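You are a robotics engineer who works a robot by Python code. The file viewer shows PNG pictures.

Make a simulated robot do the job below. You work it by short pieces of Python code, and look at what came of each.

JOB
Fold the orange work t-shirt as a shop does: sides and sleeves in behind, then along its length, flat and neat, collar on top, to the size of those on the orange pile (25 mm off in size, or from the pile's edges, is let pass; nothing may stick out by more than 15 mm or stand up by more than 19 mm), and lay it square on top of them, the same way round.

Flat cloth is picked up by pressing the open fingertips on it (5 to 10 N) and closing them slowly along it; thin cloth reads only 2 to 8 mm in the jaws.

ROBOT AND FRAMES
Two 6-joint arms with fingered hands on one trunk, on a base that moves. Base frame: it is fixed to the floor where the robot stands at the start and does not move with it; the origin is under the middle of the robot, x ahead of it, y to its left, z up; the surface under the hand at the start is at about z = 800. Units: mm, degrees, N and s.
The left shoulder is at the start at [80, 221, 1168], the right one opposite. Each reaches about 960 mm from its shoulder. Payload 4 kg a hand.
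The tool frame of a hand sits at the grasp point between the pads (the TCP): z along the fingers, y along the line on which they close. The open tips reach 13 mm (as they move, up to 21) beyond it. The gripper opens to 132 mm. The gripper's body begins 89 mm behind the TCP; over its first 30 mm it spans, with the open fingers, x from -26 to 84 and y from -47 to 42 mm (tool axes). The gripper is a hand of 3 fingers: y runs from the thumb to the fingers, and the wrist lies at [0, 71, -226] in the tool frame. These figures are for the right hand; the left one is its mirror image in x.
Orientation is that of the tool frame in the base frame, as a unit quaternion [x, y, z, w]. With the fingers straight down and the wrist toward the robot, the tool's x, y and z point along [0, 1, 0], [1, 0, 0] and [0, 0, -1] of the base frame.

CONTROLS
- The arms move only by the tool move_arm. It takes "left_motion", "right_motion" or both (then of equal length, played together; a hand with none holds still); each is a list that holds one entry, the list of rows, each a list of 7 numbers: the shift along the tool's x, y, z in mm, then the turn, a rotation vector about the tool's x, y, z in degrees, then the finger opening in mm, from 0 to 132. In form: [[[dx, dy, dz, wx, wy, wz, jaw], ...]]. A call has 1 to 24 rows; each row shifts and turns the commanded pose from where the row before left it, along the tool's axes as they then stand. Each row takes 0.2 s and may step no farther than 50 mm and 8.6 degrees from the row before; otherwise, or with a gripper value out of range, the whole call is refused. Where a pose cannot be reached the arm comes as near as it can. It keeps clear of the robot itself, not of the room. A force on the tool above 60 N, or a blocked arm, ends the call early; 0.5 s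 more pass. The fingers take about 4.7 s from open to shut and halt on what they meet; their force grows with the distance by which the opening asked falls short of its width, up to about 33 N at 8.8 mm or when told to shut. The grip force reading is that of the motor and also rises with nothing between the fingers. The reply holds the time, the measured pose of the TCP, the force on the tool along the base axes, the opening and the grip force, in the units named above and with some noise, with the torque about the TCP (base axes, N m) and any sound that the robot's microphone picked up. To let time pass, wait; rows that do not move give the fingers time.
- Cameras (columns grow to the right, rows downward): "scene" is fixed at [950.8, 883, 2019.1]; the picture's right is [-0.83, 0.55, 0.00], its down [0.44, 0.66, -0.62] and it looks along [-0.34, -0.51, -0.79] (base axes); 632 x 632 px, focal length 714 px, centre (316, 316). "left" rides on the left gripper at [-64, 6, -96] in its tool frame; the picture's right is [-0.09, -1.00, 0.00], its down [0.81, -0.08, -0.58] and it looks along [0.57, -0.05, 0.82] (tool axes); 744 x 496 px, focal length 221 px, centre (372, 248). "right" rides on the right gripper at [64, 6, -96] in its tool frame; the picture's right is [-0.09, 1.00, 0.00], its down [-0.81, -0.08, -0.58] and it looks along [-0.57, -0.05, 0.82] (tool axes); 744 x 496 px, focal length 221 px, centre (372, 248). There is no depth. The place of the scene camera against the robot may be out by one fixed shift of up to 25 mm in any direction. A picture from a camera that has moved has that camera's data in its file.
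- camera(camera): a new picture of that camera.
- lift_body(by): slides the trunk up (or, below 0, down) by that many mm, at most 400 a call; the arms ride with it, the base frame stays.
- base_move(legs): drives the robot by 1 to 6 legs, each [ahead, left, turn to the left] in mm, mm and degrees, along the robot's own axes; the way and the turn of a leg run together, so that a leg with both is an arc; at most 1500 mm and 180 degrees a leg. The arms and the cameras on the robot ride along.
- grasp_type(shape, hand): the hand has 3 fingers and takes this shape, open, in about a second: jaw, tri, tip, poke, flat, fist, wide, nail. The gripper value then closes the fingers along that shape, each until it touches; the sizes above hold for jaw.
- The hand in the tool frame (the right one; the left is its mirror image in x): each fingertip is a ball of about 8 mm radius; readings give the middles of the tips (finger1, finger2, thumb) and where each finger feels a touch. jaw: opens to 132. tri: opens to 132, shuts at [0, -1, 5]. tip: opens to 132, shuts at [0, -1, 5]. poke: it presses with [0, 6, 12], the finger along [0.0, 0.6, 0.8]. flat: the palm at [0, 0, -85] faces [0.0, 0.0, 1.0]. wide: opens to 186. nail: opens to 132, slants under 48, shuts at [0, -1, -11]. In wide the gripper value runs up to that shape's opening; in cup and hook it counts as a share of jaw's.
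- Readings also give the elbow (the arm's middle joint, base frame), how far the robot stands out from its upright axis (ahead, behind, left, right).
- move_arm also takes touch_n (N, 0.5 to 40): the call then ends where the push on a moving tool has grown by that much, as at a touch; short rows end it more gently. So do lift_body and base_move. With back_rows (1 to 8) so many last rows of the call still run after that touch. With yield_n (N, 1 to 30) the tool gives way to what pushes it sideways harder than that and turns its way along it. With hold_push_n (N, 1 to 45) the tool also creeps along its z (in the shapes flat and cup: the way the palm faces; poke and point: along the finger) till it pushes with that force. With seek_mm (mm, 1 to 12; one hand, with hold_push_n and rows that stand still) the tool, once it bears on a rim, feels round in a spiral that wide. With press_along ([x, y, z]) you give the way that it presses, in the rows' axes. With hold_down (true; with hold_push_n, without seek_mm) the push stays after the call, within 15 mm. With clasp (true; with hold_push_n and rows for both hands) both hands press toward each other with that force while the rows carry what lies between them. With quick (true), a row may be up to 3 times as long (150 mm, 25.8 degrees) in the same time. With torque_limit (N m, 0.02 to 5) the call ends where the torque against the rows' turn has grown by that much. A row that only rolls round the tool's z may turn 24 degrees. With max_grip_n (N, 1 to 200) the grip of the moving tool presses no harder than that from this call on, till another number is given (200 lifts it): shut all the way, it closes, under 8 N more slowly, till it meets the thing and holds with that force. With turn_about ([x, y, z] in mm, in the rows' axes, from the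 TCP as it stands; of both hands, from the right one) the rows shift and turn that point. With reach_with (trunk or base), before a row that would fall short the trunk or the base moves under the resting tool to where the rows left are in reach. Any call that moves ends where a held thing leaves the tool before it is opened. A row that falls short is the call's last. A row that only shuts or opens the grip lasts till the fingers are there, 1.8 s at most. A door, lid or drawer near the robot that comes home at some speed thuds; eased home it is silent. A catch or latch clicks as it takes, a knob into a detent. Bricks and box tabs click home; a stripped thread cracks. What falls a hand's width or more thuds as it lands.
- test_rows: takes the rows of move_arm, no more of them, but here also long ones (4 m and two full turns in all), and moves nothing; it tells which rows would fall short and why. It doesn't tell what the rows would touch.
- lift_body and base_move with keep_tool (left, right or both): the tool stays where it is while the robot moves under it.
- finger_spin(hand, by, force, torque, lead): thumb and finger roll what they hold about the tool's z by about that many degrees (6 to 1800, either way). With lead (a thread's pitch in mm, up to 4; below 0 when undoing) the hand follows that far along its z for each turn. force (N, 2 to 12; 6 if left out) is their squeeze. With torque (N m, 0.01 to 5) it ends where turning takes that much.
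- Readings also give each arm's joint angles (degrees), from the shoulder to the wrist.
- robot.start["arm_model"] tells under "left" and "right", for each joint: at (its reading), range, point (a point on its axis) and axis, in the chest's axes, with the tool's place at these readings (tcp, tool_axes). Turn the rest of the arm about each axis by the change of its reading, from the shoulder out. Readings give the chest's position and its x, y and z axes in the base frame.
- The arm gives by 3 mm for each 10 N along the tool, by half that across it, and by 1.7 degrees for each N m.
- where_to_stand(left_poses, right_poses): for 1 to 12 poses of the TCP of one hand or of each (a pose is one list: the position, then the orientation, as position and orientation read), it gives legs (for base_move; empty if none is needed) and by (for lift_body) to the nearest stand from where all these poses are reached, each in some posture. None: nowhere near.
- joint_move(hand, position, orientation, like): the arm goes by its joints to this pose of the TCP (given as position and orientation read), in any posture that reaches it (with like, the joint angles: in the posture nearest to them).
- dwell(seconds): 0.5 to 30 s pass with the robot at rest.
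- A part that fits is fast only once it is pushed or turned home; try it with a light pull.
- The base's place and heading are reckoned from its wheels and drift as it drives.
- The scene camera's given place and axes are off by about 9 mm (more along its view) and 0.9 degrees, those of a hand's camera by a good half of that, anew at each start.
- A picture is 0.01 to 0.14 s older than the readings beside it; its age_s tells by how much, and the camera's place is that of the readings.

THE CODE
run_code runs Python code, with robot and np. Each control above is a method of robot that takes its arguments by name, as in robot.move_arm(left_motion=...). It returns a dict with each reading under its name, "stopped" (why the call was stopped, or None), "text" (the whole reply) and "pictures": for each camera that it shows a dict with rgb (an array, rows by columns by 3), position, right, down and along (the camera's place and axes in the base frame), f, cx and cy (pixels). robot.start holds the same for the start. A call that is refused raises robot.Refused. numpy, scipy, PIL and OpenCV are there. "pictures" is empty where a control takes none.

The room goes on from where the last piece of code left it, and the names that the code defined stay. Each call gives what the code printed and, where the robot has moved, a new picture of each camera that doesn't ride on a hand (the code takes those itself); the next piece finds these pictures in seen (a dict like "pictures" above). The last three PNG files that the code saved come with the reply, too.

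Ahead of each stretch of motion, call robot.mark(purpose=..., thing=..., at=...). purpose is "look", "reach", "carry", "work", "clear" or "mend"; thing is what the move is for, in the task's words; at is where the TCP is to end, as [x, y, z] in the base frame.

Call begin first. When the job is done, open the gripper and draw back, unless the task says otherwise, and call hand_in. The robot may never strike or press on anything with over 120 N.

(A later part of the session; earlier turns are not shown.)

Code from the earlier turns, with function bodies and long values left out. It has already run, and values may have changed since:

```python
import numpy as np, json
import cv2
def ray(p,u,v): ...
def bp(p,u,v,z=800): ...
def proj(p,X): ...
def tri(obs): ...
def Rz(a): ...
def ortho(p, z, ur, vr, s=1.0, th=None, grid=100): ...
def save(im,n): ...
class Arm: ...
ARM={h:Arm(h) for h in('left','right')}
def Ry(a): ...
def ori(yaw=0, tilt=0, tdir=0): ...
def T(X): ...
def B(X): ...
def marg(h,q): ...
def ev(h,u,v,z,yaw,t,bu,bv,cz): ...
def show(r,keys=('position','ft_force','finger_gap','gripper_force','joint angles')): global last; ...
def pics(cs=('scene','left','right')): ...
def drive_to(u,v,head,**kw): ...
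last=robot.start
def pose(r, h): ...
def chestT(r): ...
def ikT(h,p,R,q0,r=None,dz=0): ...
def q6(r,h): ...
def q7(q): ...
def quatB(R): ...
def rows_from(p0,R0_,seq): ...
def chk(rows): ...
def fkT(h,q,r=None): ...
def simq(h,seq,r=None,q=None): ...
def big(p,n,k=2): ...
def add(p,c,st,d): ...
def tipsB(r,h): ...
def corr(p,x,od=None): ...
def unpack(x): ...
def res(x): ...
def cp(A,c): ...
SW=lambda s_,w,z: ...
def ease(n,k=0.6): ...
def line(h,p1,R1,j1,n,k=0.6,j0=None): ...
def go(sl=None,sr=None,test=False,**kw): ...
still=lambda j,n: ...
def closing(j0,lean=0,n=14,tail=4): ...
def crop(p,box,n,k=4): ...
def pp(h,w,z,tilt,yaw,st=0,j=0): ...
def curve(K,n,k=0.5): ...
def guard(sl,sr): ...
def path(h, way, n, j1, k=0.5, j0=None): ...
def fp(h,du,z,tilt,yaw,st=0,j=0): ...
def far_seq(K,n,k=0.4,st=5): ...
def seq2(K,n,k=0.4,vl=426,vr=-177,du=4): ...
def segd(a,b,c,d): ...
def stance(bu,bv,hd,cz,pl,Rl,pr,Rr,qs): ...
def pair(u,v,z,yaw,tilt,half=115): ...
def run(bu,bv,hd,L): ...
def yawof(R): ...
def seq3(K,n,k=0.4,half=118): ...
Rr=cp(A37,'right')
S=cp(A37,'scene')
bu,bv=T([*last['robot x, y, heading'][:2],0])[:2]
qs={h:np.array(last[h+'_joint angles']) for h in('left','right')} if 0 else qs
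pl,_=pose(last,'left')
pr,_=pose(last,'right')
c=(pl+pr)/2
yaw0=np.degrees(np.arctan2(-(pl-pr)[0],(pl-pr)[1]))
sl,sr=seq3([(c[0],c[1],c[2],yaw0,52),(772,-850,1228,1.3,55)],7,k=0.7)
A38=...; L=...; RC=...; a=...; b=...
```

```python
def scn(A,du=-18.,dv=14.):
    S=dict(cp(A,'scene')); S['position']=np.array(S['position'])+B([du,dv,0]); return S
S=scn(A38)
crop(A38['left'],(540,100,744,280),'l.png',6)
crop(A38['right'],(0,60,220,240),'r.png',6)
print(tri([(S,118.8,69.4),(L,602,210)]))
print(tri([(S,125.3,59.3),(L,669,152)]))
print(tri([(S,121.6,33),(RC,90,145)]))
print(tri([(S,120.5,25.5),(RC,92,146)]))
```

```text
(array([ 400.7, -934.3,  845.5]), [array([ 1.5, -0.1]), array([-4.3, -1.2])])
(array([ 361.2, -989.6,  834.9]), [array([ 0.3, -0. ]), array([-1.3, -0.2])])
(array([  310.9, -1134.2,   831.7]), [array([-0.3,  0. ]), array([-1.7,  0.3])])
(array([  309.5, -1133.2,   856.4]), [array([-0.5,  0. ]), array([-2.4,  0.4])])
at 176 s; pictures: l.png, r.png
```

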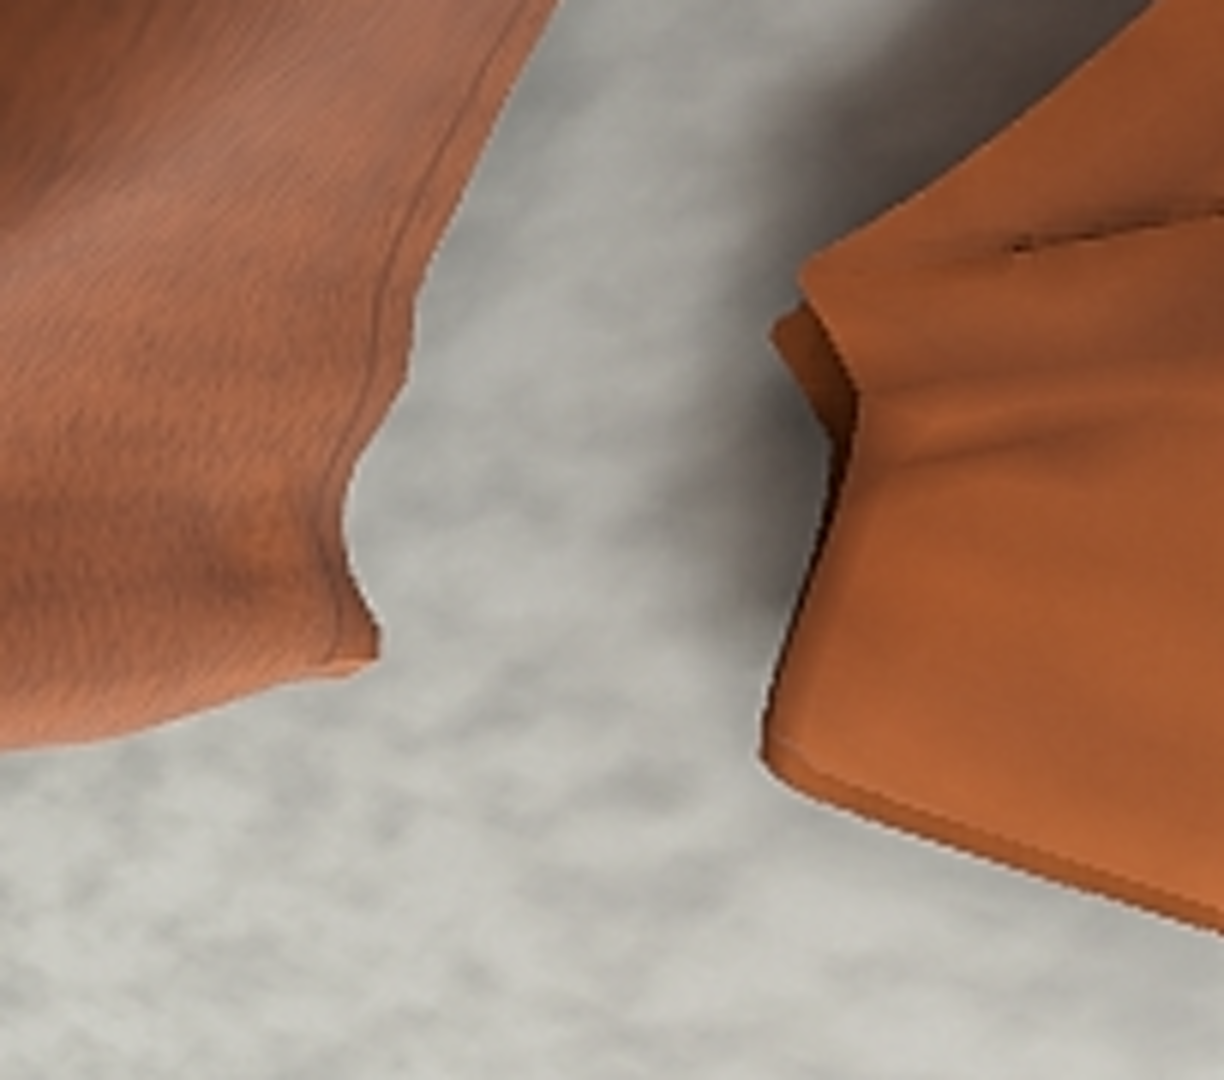

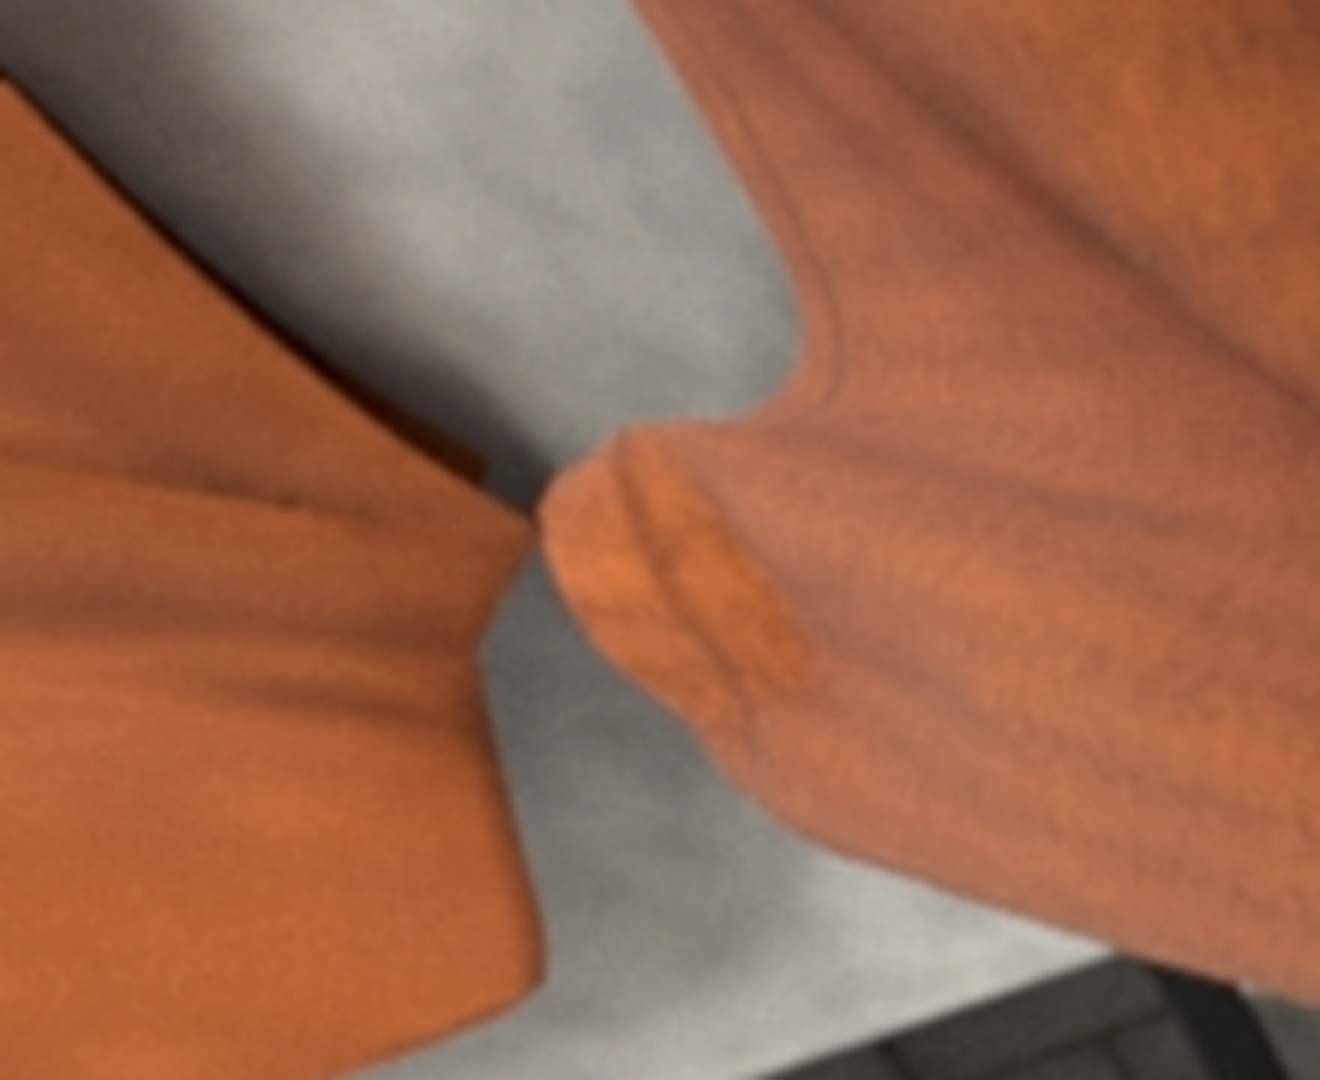

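```python
pl,_=pose(last,'left');pr,_=pose(last,'right');c=(pl+pr)/2
K=[(c[0],c[1],c[2],1.5,55),(791,-849,1141,1.3,61),(792,-850,1129,1.3,62),(772,-850,1118,1.3,60),(715,-850,1116,1.3,57)]
sl,sr=seq3(K,14,k=0.3)
print([tuple(((a[0]+b[0])/2).round()[[0,2]]) for a,b in zip(sl,sr)])
go(sl,sr,test=True)
```

```text
[(np.float64(782.0), np.float64(1143.0)), (np.float64(789.0), np.float64(1142.0)), (np.float64(791.0), np.float64(1140.0)), (np.float64(792.0), np.float64(1130.0)), (np.float64(789.0), np.float64(1124.0)), (np.float64(780.0), np.float64(1120.0)), (np.float64(770.0), np.float64(1118.0)), (np.float64(762.0), np.float64(1117.0)), (np.float64(753.0), np.float64(1117.0)), (np.float64(745.0), np.float64(1116.0)), (np.float64(736.0), np.float64(1116.0)), (np.float64(729.0), np.float64(1116.0)), (np.float64(721.0), np.float64(1116.0)), (np.float64(715.0), np.float64(1116.0))]
left (14, np.float64(10.4), np.float64(2.5)) max err 0.0 min margin 25.0 [ -4.8  40.2  66.7  -2.1 -90.    7.1   0.   25. ]
right (14, np.float64(10.4), np.float64(2.8)) max err 46.1 min margin 0.0 [-13.2  72.5   2.   -4.5 -55.4  12.7   5.6   0. ]
every row is in reach
left fingertips at the last pose, as now bent (base frame): [[375.0, -967.0, 1124.0], [383.0, -944.0, 1124.0], [365.0, -950.0, 1110.0]]
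right fingertips at the last pose, as now bent (base frame): [[294.0, -1164.0, 1125.0], [284.0, -1186.0, 1123.0], [275.0, -1169.0, 1110.0]]
at 176 s; pictures: scene
```

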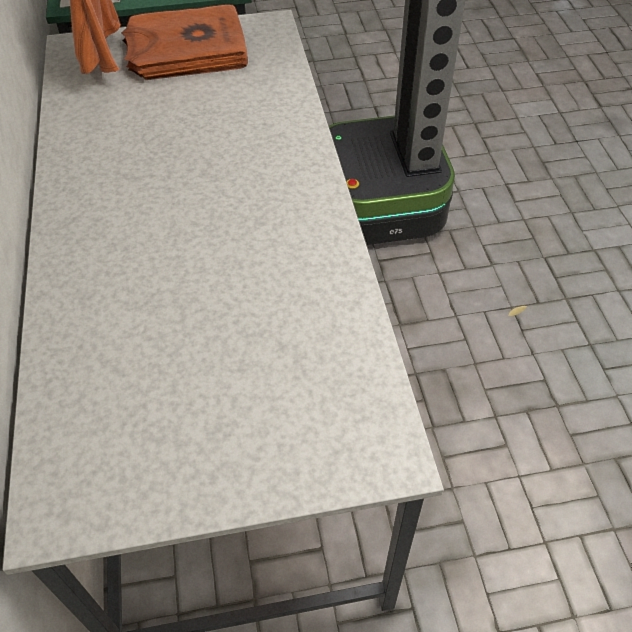

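```python
K=[(c[0],c[1],c[2],1.5,55),(788,-849,1141,1.0,62),(788.5,-850,1129,1.0,63),(770,-850,1118,1.2,61),(715,-850,1116,1.3,57)]
sl,sr=seq3(K,14,k=0.3)
if guard(sl,sr):
    robot.mark(purpose='carry',thing='orange work t-shirt',at=[float(x) for x in B([384,-857,872])])
    go(sl,sr)
    A39=pics()
    L=cp(A39,'left');RC=cp(A39,'right')
    a=ortho(L,848,(450,900),(-1100,-620),1.6,grid=50);b=ortho(RC,848,(450,900),(-1100,-620),1.6,grid=50)
    save(np.hstack([a,b]),'o.png')
    crop(A39['scene'],(20,0,280,130),'c.png',6)
    save(np.hstack([A39['left']['rgb'],A39['right']['rgb']]),'lr.png')
```

```text
t 179.4 stopped None base [-467.5, -767.4, -24.5] chest [-463.6, -768.9, 1497.2]
  left T [ 712.2 -731.5 1116.1] F [ 0.5 -0.7 -4.2] gap 14.1 gf 33.0 q [-4.9, 39.9, 0.0, 67.7, -2.3, -90.5, 7.1]
  right T [ 715.1 -967.7 1116.3] F [ 1.7 -1.1  0.4] gap 14.2 gf 33.0 q [-14.1, 44.6, 0.0, 59.0, -3.4, -86.5, 11.3]
at 180 s; pictures: scene, o.png, c.png, lr.png
```

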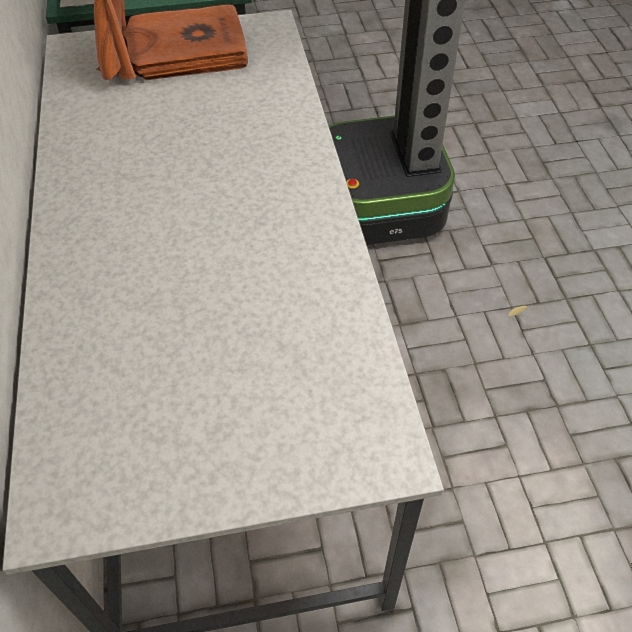

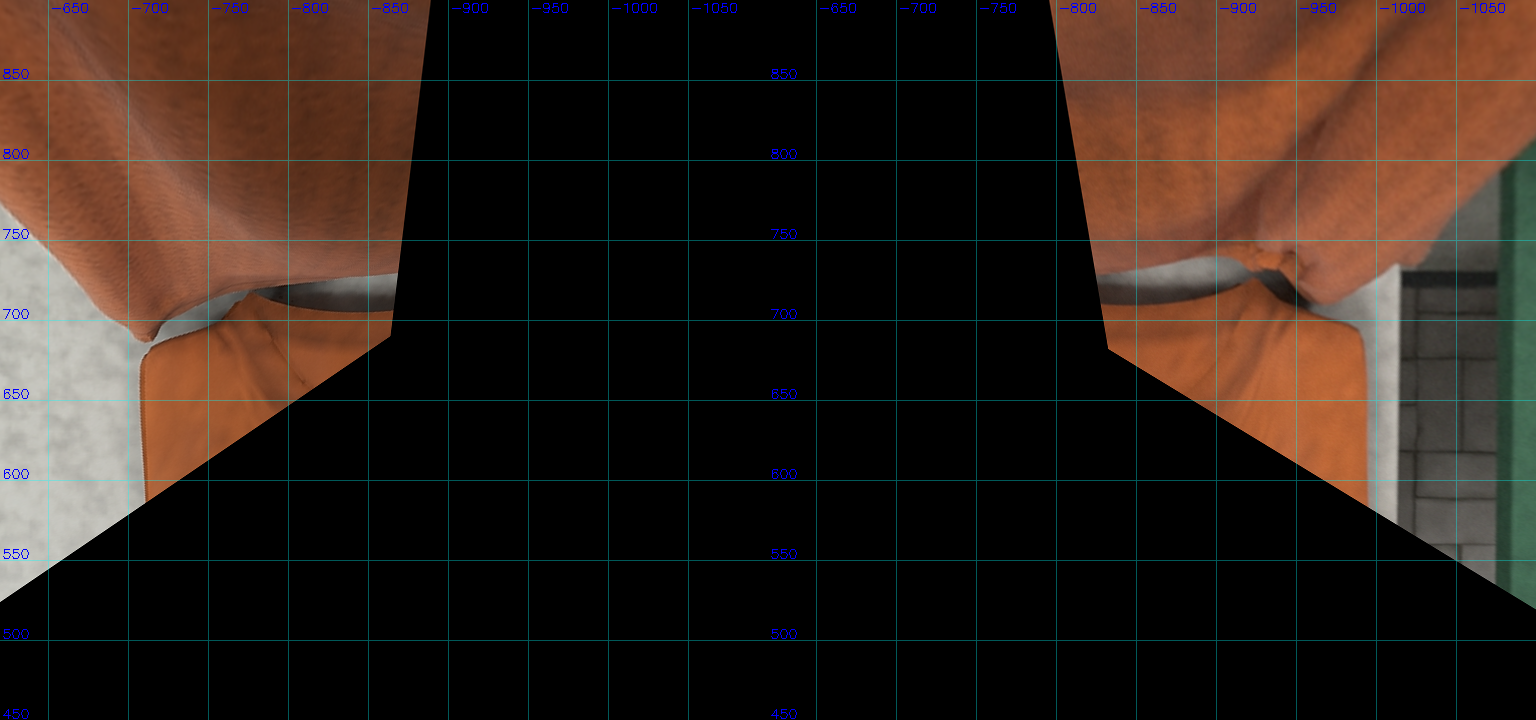

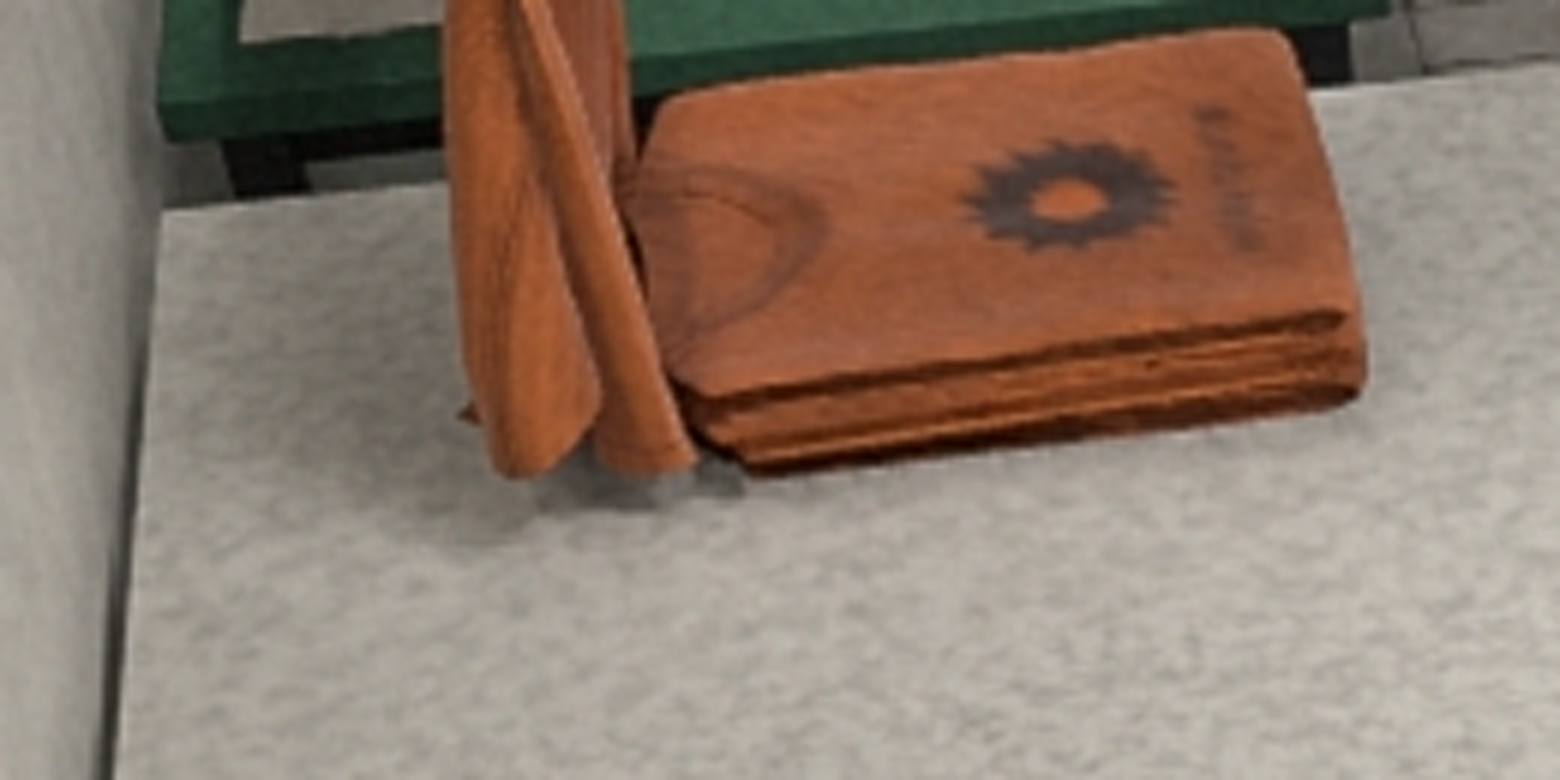

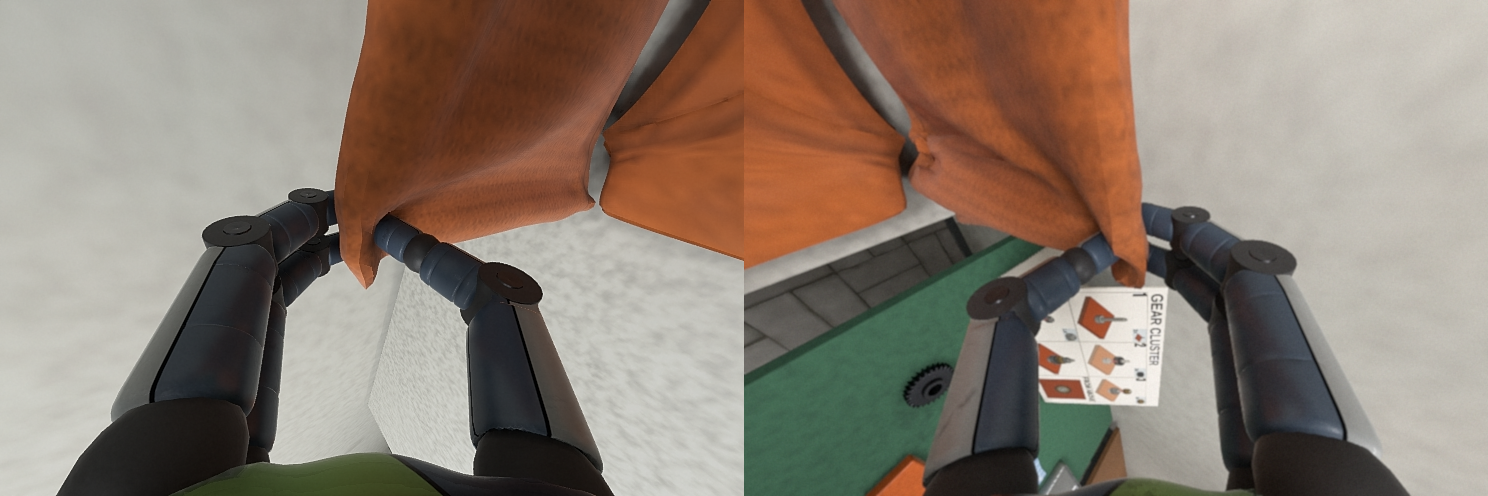

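```python
crop(A39['right'],(100,60,300,260),'r.png',6)
crop(A39['left'],(500,80,680,260),'l.png',6)
```

```text
at 180 s; pictures: r.png, l.png
```

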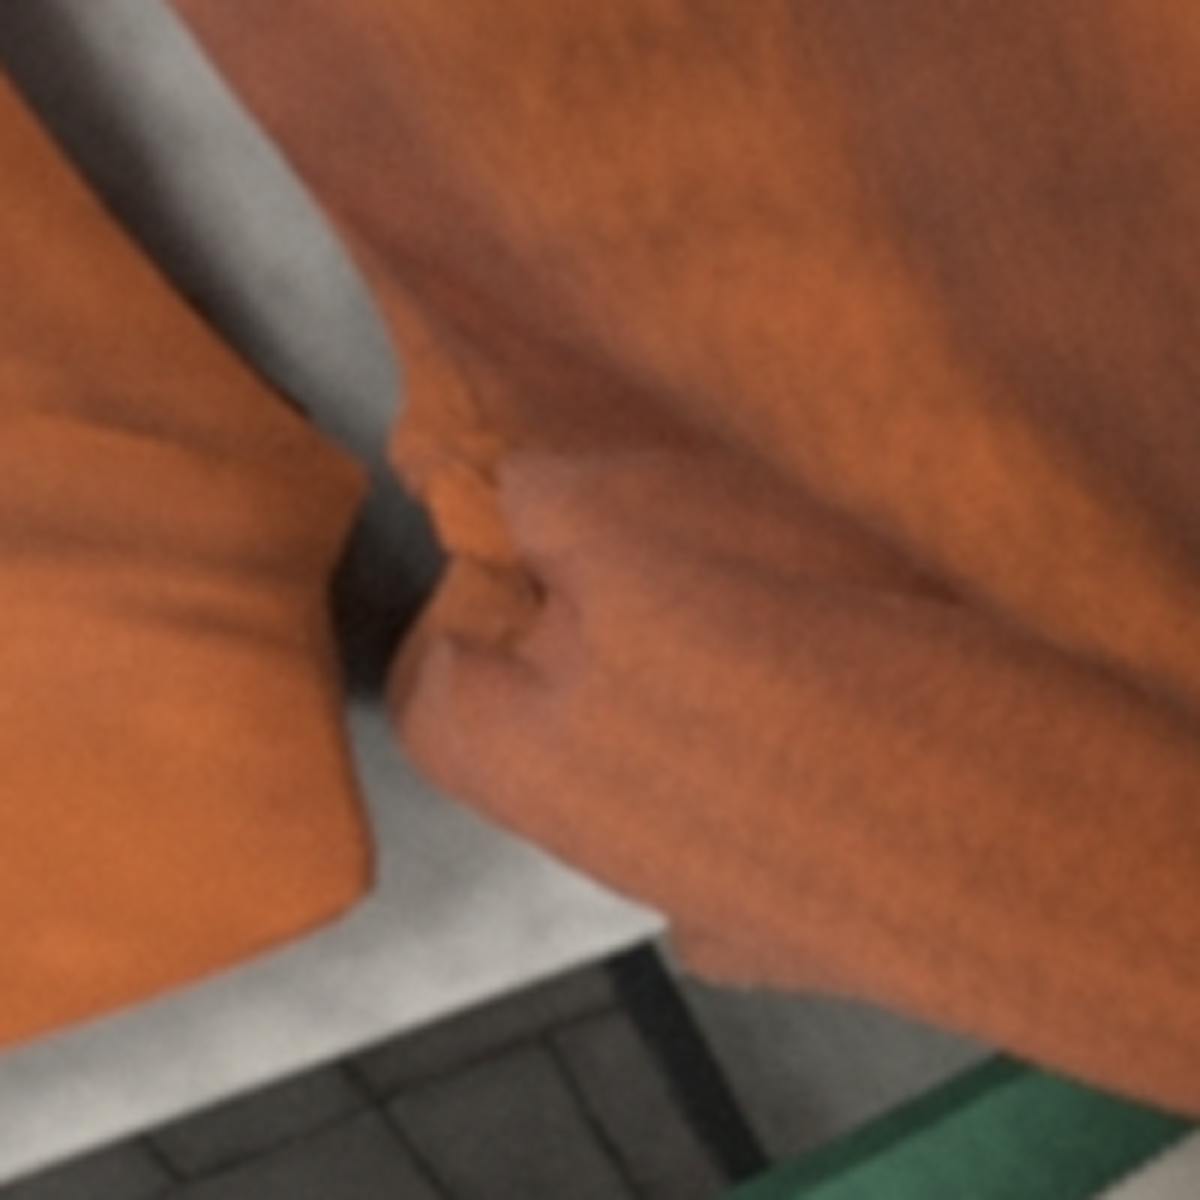

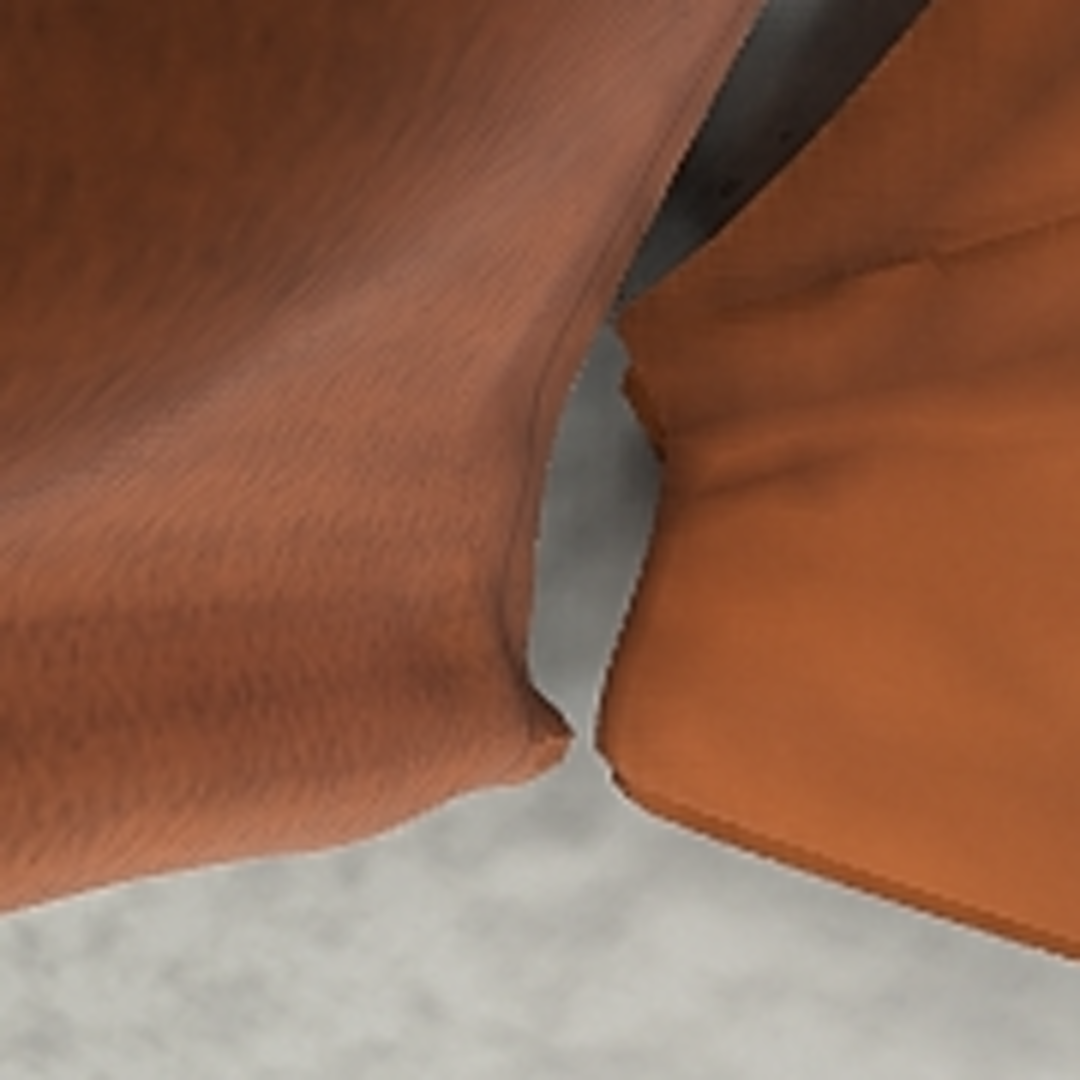

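```python
def cen():
    pl,_=pose(last,'left');pr,_=pose(last,'right');return (pl+pr)/2
def look(A,ur=(400,850),vr=(-1100,-620),s=1.6,z=848):
    L=cp(A,'left');RC=cp(A,'right')
    a=ortho(L,z,ur,vr,s,grid=50);b=ortho(RC,z,ur,vr,s,grid=50)
    save(np.hstack([a,b]),'o.png')
    crop(A['scene'],(40,0,280,110),'c.png',6)
    save(cv2.resize(np.hstack([A['left']['rgb'][:330,330:],A['right']['rgb'][:330,:414]]),None,fx=2,fy=2,interpolation=cv2.INTER_CUBIC),'lr.png')
c=cen()
sl,sr=seq3([(c[0],c[1],c[2],1.0,57),(628,-851,1114,1.3,55)],8,k=0.5)
if guard(sl,sr):
    go(sl,sr); A40=pics(); look(A40)
```

```text
t 182.3 stopped None base [-467.5, -767.4, -24.5] chest [-464.5, -768.5, 1497.2]
  left T [ 624.8 -732.8 1114.2] F [ 0.1 -0.7 -3.1] gap 14.1 gf 33.2 q [-5.9, 27.4, 0.0, 89.7, -2.3, -102.2, 7.5]
  right T [ 630.  -969.8 1114.3] F [ 1.8 -1.  -0.2] gap 14.2 gf 32.5 q [-15.7, 31.5, 0.0, 82.8, -3.5, -99.2, 12.3]
at 183 s; pictures: scene, o.png, c.png, lr.png
```

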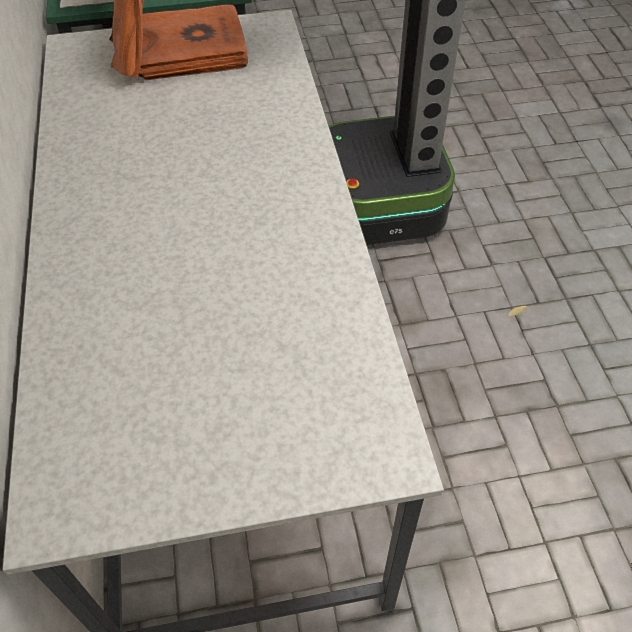

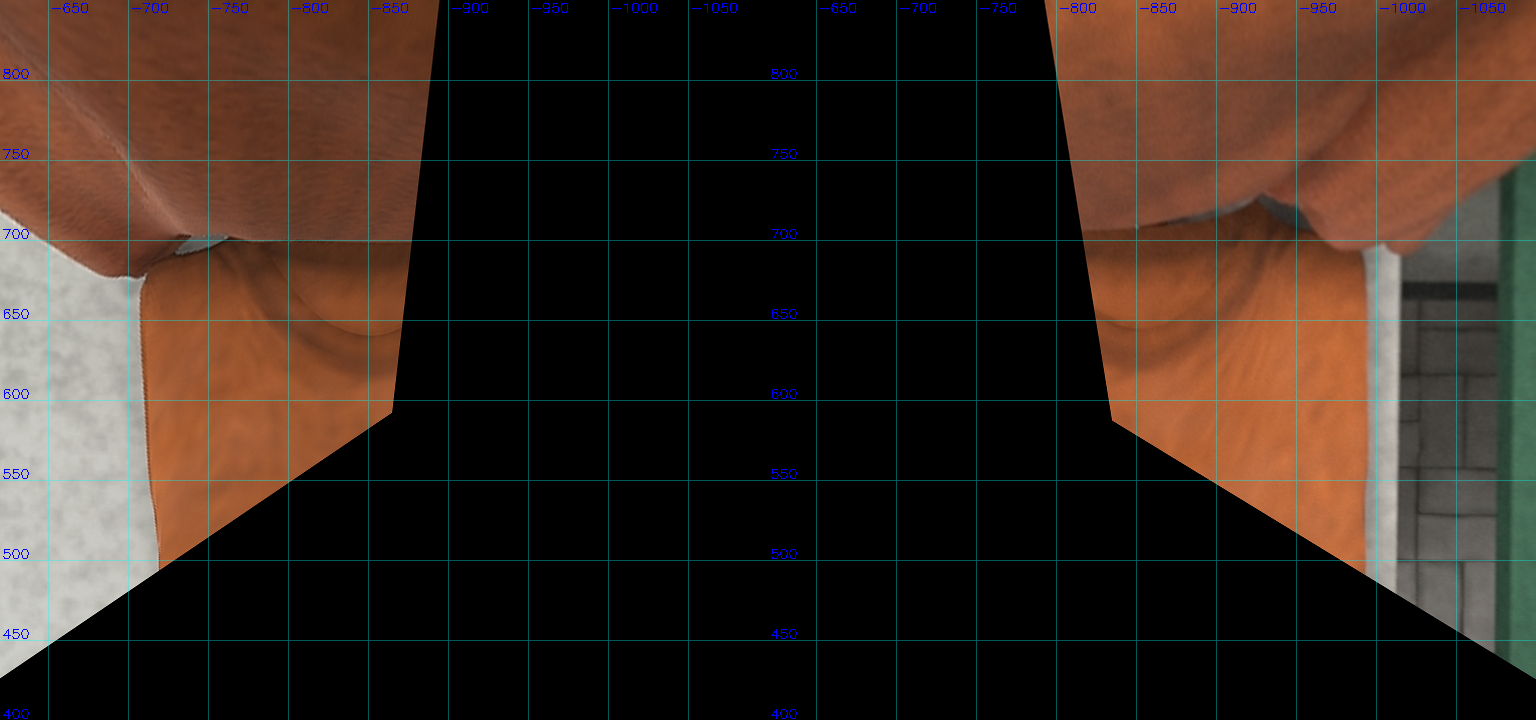

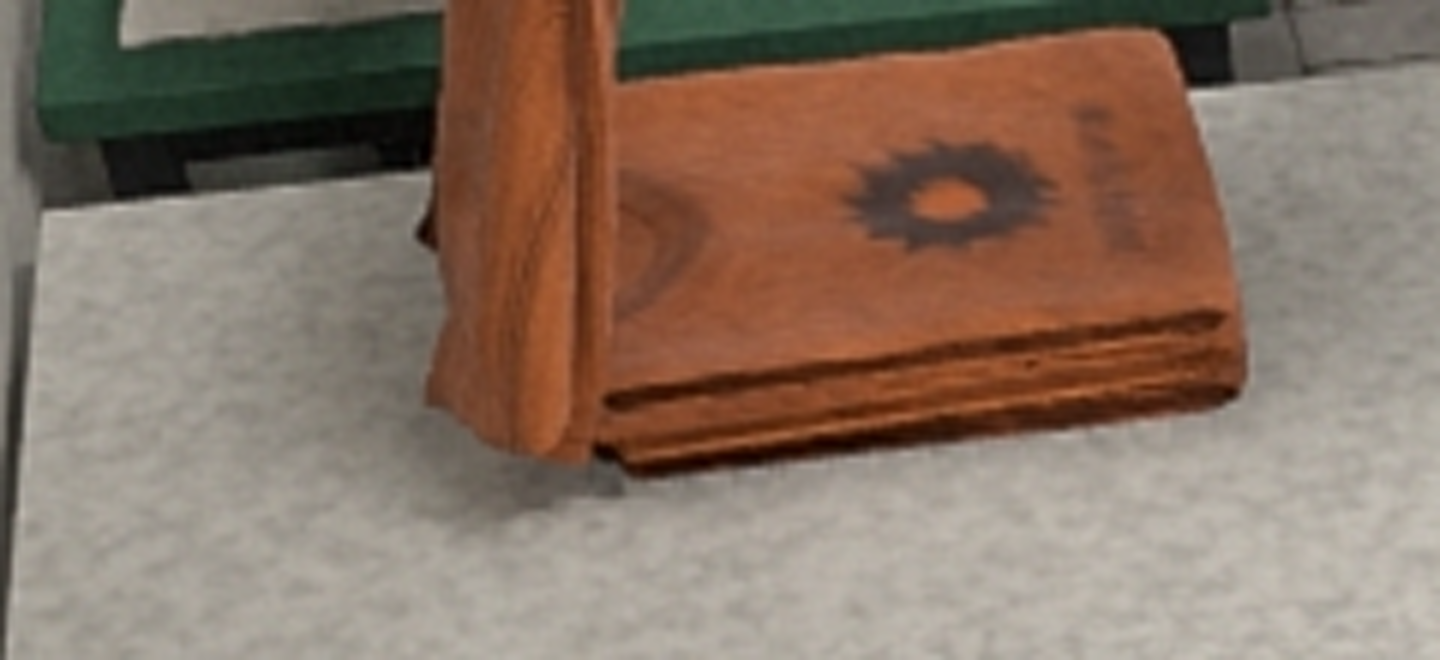

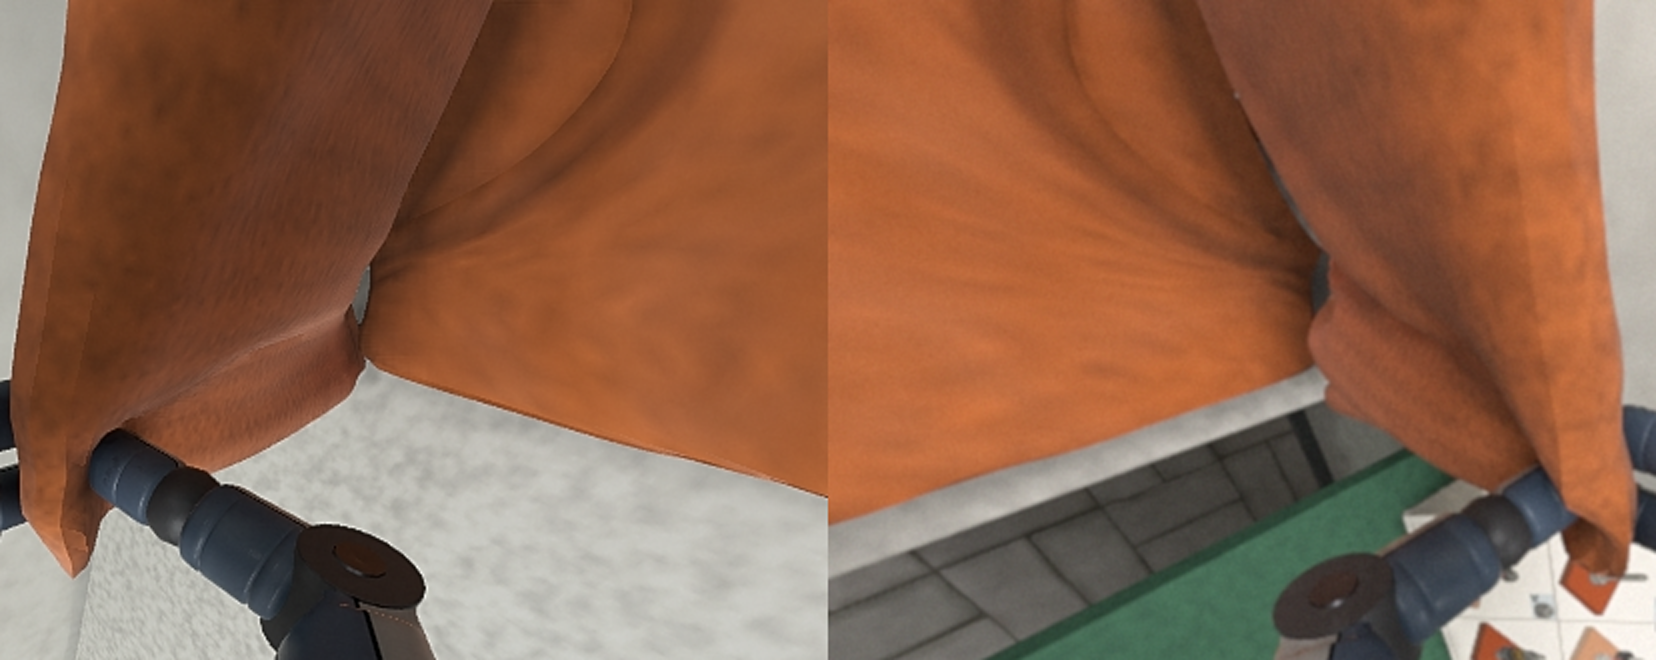

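```python
crop(A40['left'],(400,110,560,270),'l.png',7)
crop(A40['right'],(200,100,360,260),'r.png',7)
crop(A40['scene'],(100,0,170,90),'c.png',12)
S=scn(A40);L=cp(A40,'left');RC=cp(A40,'right')
print(T(L['position']),T(RC['position']),T(S['position']))
X,e=tri([(S,138,77),(L,511,186)]);print(T(X),e)
for z in(820,835,850):
    print(z,[T(bp(L,u,v,z)).round() for u,v in((511,186),(505,198),(490,207))],[T(bp(RC,u,v,z)).round() for u,v in((241,172),(250,188),(249,203))])
```

```text
[ 549.7 -789.7 1176.7] [ 552.3 -906.3 1172.9] [ 511.8 1197.2 2026. ]
[ 688.1 -694.7  819.9] [array([0.2, 0. ]), array([-0.3, -0.1])]
820 [array([ 688., -695.,  820.]), array([ 688., -676.,  820.]), array([ 703., -654.,  820.])] [array([ 708., -983.,  820.]), array([  712., -1008.,   820.]), array([  701., -1029.,   820.])]
835 [array([ 682., -699.,  835.]), array([ 682., -681.,  835.]), array([ 696., -660.,  835.])] [array([ 701., -980.,  835.]), array([  705., -1004.,   835.]), array([  695., -1024.,   835.])]
850 [array([ 676., -703.,  850.]), array([ 676., -685.,  850.]), array([ 690., -665.,  850.])] [array([ 695., -977.,  850.]), array([  698., -1000.,   850.]), array([  689., -1019.,   850.])]
at 183 s; pictures: l.png, r.png, c.png
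```

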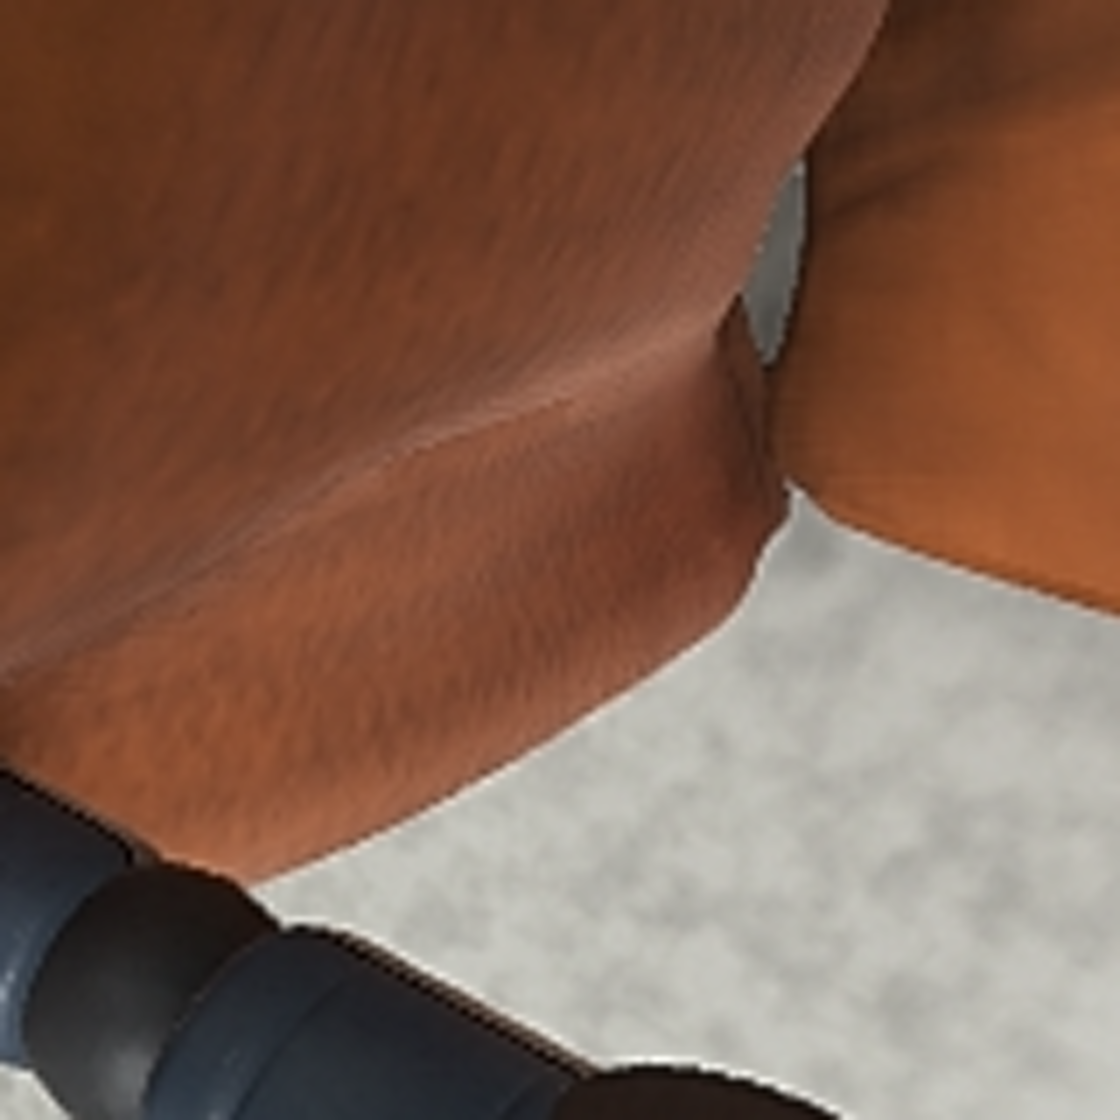

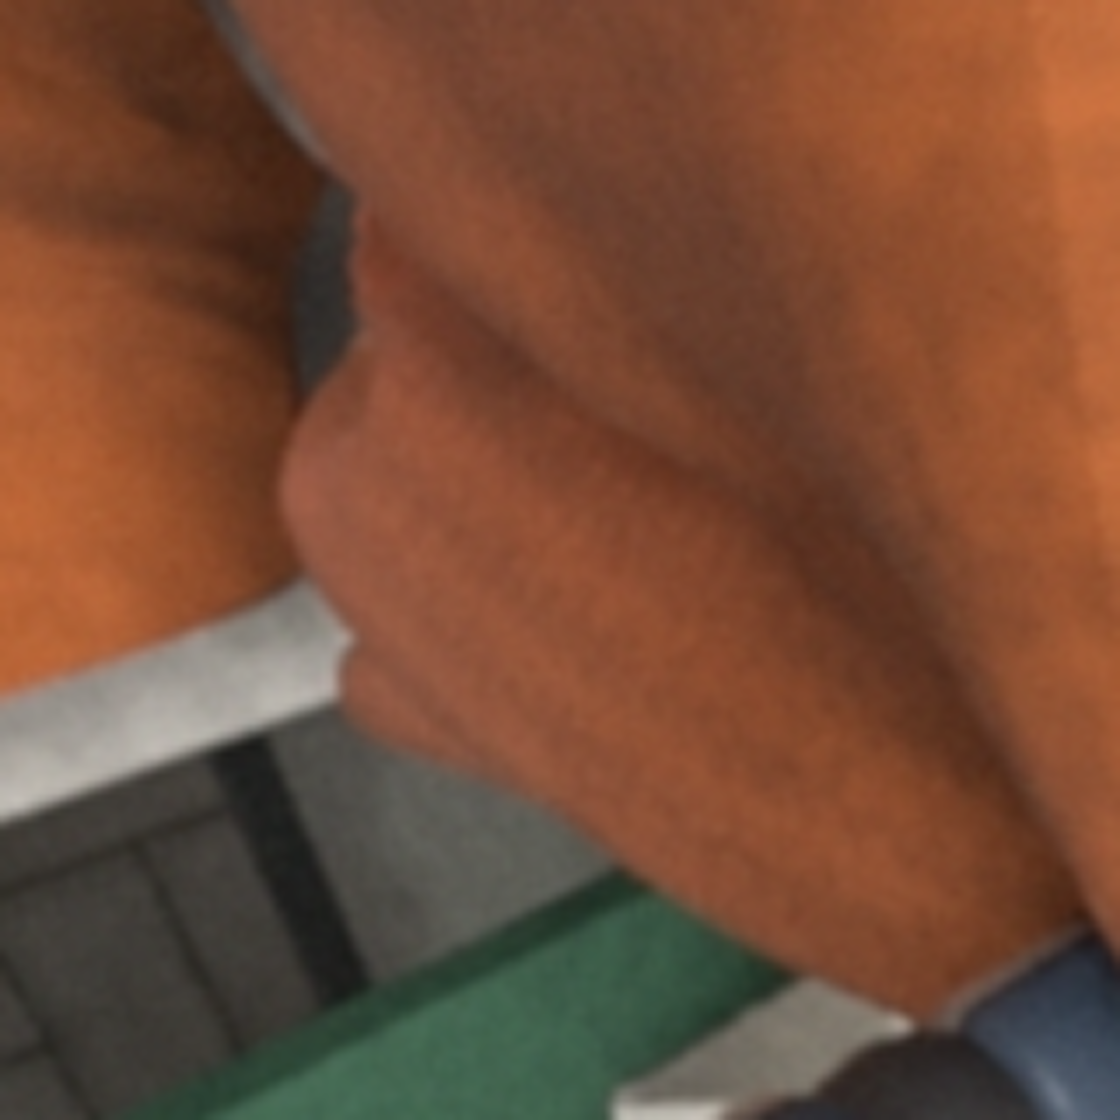

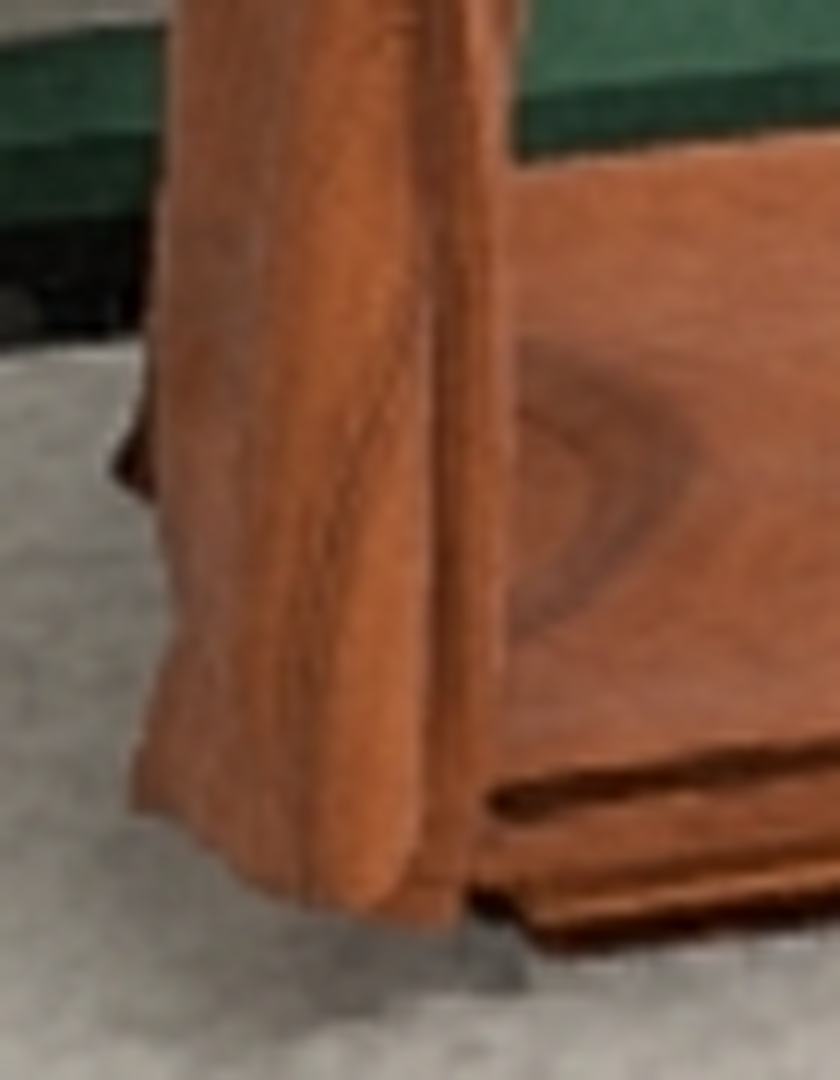

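```python
def edge3(S,Ps,C,poly):
    poly=np.array(poly,float);out=[]
    for (a,b) in Ps:
        d=ray(S,a,b);t=np.arange(1500,2900,1.);X=np.array(S['position'])+t[:,None]*d
        q=proj(C,X);ok=((X-C['position'])@C['along'])>20
        dd=np.min([np.linalg.norm(q-(p0+np.clip(((q-p0)@(p1-p0))/((p1-p0)@(p1-p0)),0,1)[:,None]*(p1-p0)),axis=1) for p0,p1 in zip(poly[:-1],poly[1:])],axis=0)
        dd[~ok]=1e9;i=dd.argmin();out.append((T(X[i]).round(),dd[i].round(1)))
    return out
polyL=np.array([(790,510),(735,620),(600,700),(450,785),(330,845),(250,885)])/7+[400,110]
for o in edge3(S,[(139,y) for y in(76,70,60,50,40,30,20,10,0)],L,polyL):print(o)
polyR=np.array([(300,570),(350,640),(480,770),(620,870),(790,970),(910,1025)])/7+[200,100]
# right edge on the same u(z) surface
def onsurf(C,a,b,f):
    d=ray(C,a,b);t=np.arange(50,600,1.);X=np.array([T(np.array(C['position'])+k*d) for k in t]);i=np.abs(X[:,0]-f(X[:,2])).argmin();return X[i].round()
E=np.array([o[0] for o in edge3(S,[(139,y) for y in(76,70,60,50,40,30,20,10,0)],L,polyL)])
pf=np.polyfit(E[:,2],E[:,0],1);print(pf)
for du in(5,15):
    print([onsurf(RC,a,b,lambda z:np.polyval(pf,z)+du) for a,b in polyR])
```

```text
(array([ 685., -688.,  827.]), np.float64(0.0))
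(array([ 680., -679.,  852.]), np.float64(0.1))
(array([ 674., -680.,  882.]), np.float64(0.0))
(array([ 668., -682.,  912.]), np.float64(0.0))
(array([ 662., -684.,  940.]), np.float64(0.0))
(array([ 656., -686.,  968.]), np.float64(0.2))
(array([ 651., -689.,  995.]), np.float64(0.1))
(array([ 645., -692., 1021.]), np.float64(0.2))
(array([ 640., -700., 1044.]), np.float64(5.0))
[ -0.2 856.4]
[array([ 679., -981.,  880.]), array([ 676., -991.,  895.]), array([  666., -1001.,   944.]), array([  656., -1002.,   992.]), array([ 647., -999., 1038.]), array([ 641., -995., 1064.])]
[array([ 699., -992.,  835.]), array([  695., -1003.,   853.]), array([  683., -1015.,   909.]), array([  672., -1016.,   965.]), array([  661., -1013.,  1018.]), array([  654., -1008.,  1048.])]
at 183 s; pictures: none, as the robot has not moved
```

```python
c=cen()
K=[(c[0],c[1],c[2],1.3,55),(585,-853,1060,1.3,51),(525,-855,995,1.3,45),(460,-856,928,1.3,39),(428,-857,892,1.3,36),(394,-857,876,1.3,35)]
sl,sr=seq3(K,22,k=0.4)
if guard(sl,sr):
    go(sl,sr); A41=pics()
    L=cp(A41,'left');RC=cp(A41,'right');S=scn(A41)
    save(np.hstack([ortho(L,868,(330,800),(-1060,-650),1.7,grid=50),ortho(RC,868,(330,800),(-1060,-650),1.7,grid=50)]),'o.png')
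    crop(A41['scene'],(80,0,300,110),'c.png',7)
    save(np.vstack([A41['left']['rgb'],A41['right']['rgb']]),'lr.png')
```

```text
t 191.8 stopped None base [-467.5, -767.5, -24.5] chest [-466.7, -767.7, 1497.3]
  left T [ 391.8 -739.8  877.8] F [2.1 0.7 1.2] gap 14.1 gf 33.4 q [-9.6, -1.5, 0.0, 94.9, 1.2, -98.0, 12.2]
  right T [ 396.7 -976.1  878.8] F [ 3.3 -0.2  4. ] gap 13.4 gf 33.0 q [-20.8, 3.4, 0.0, 89.6, 1.4, -97.6, 18.4]
at 193 s; pictures: scene, o.png, c.png, lr.png
```

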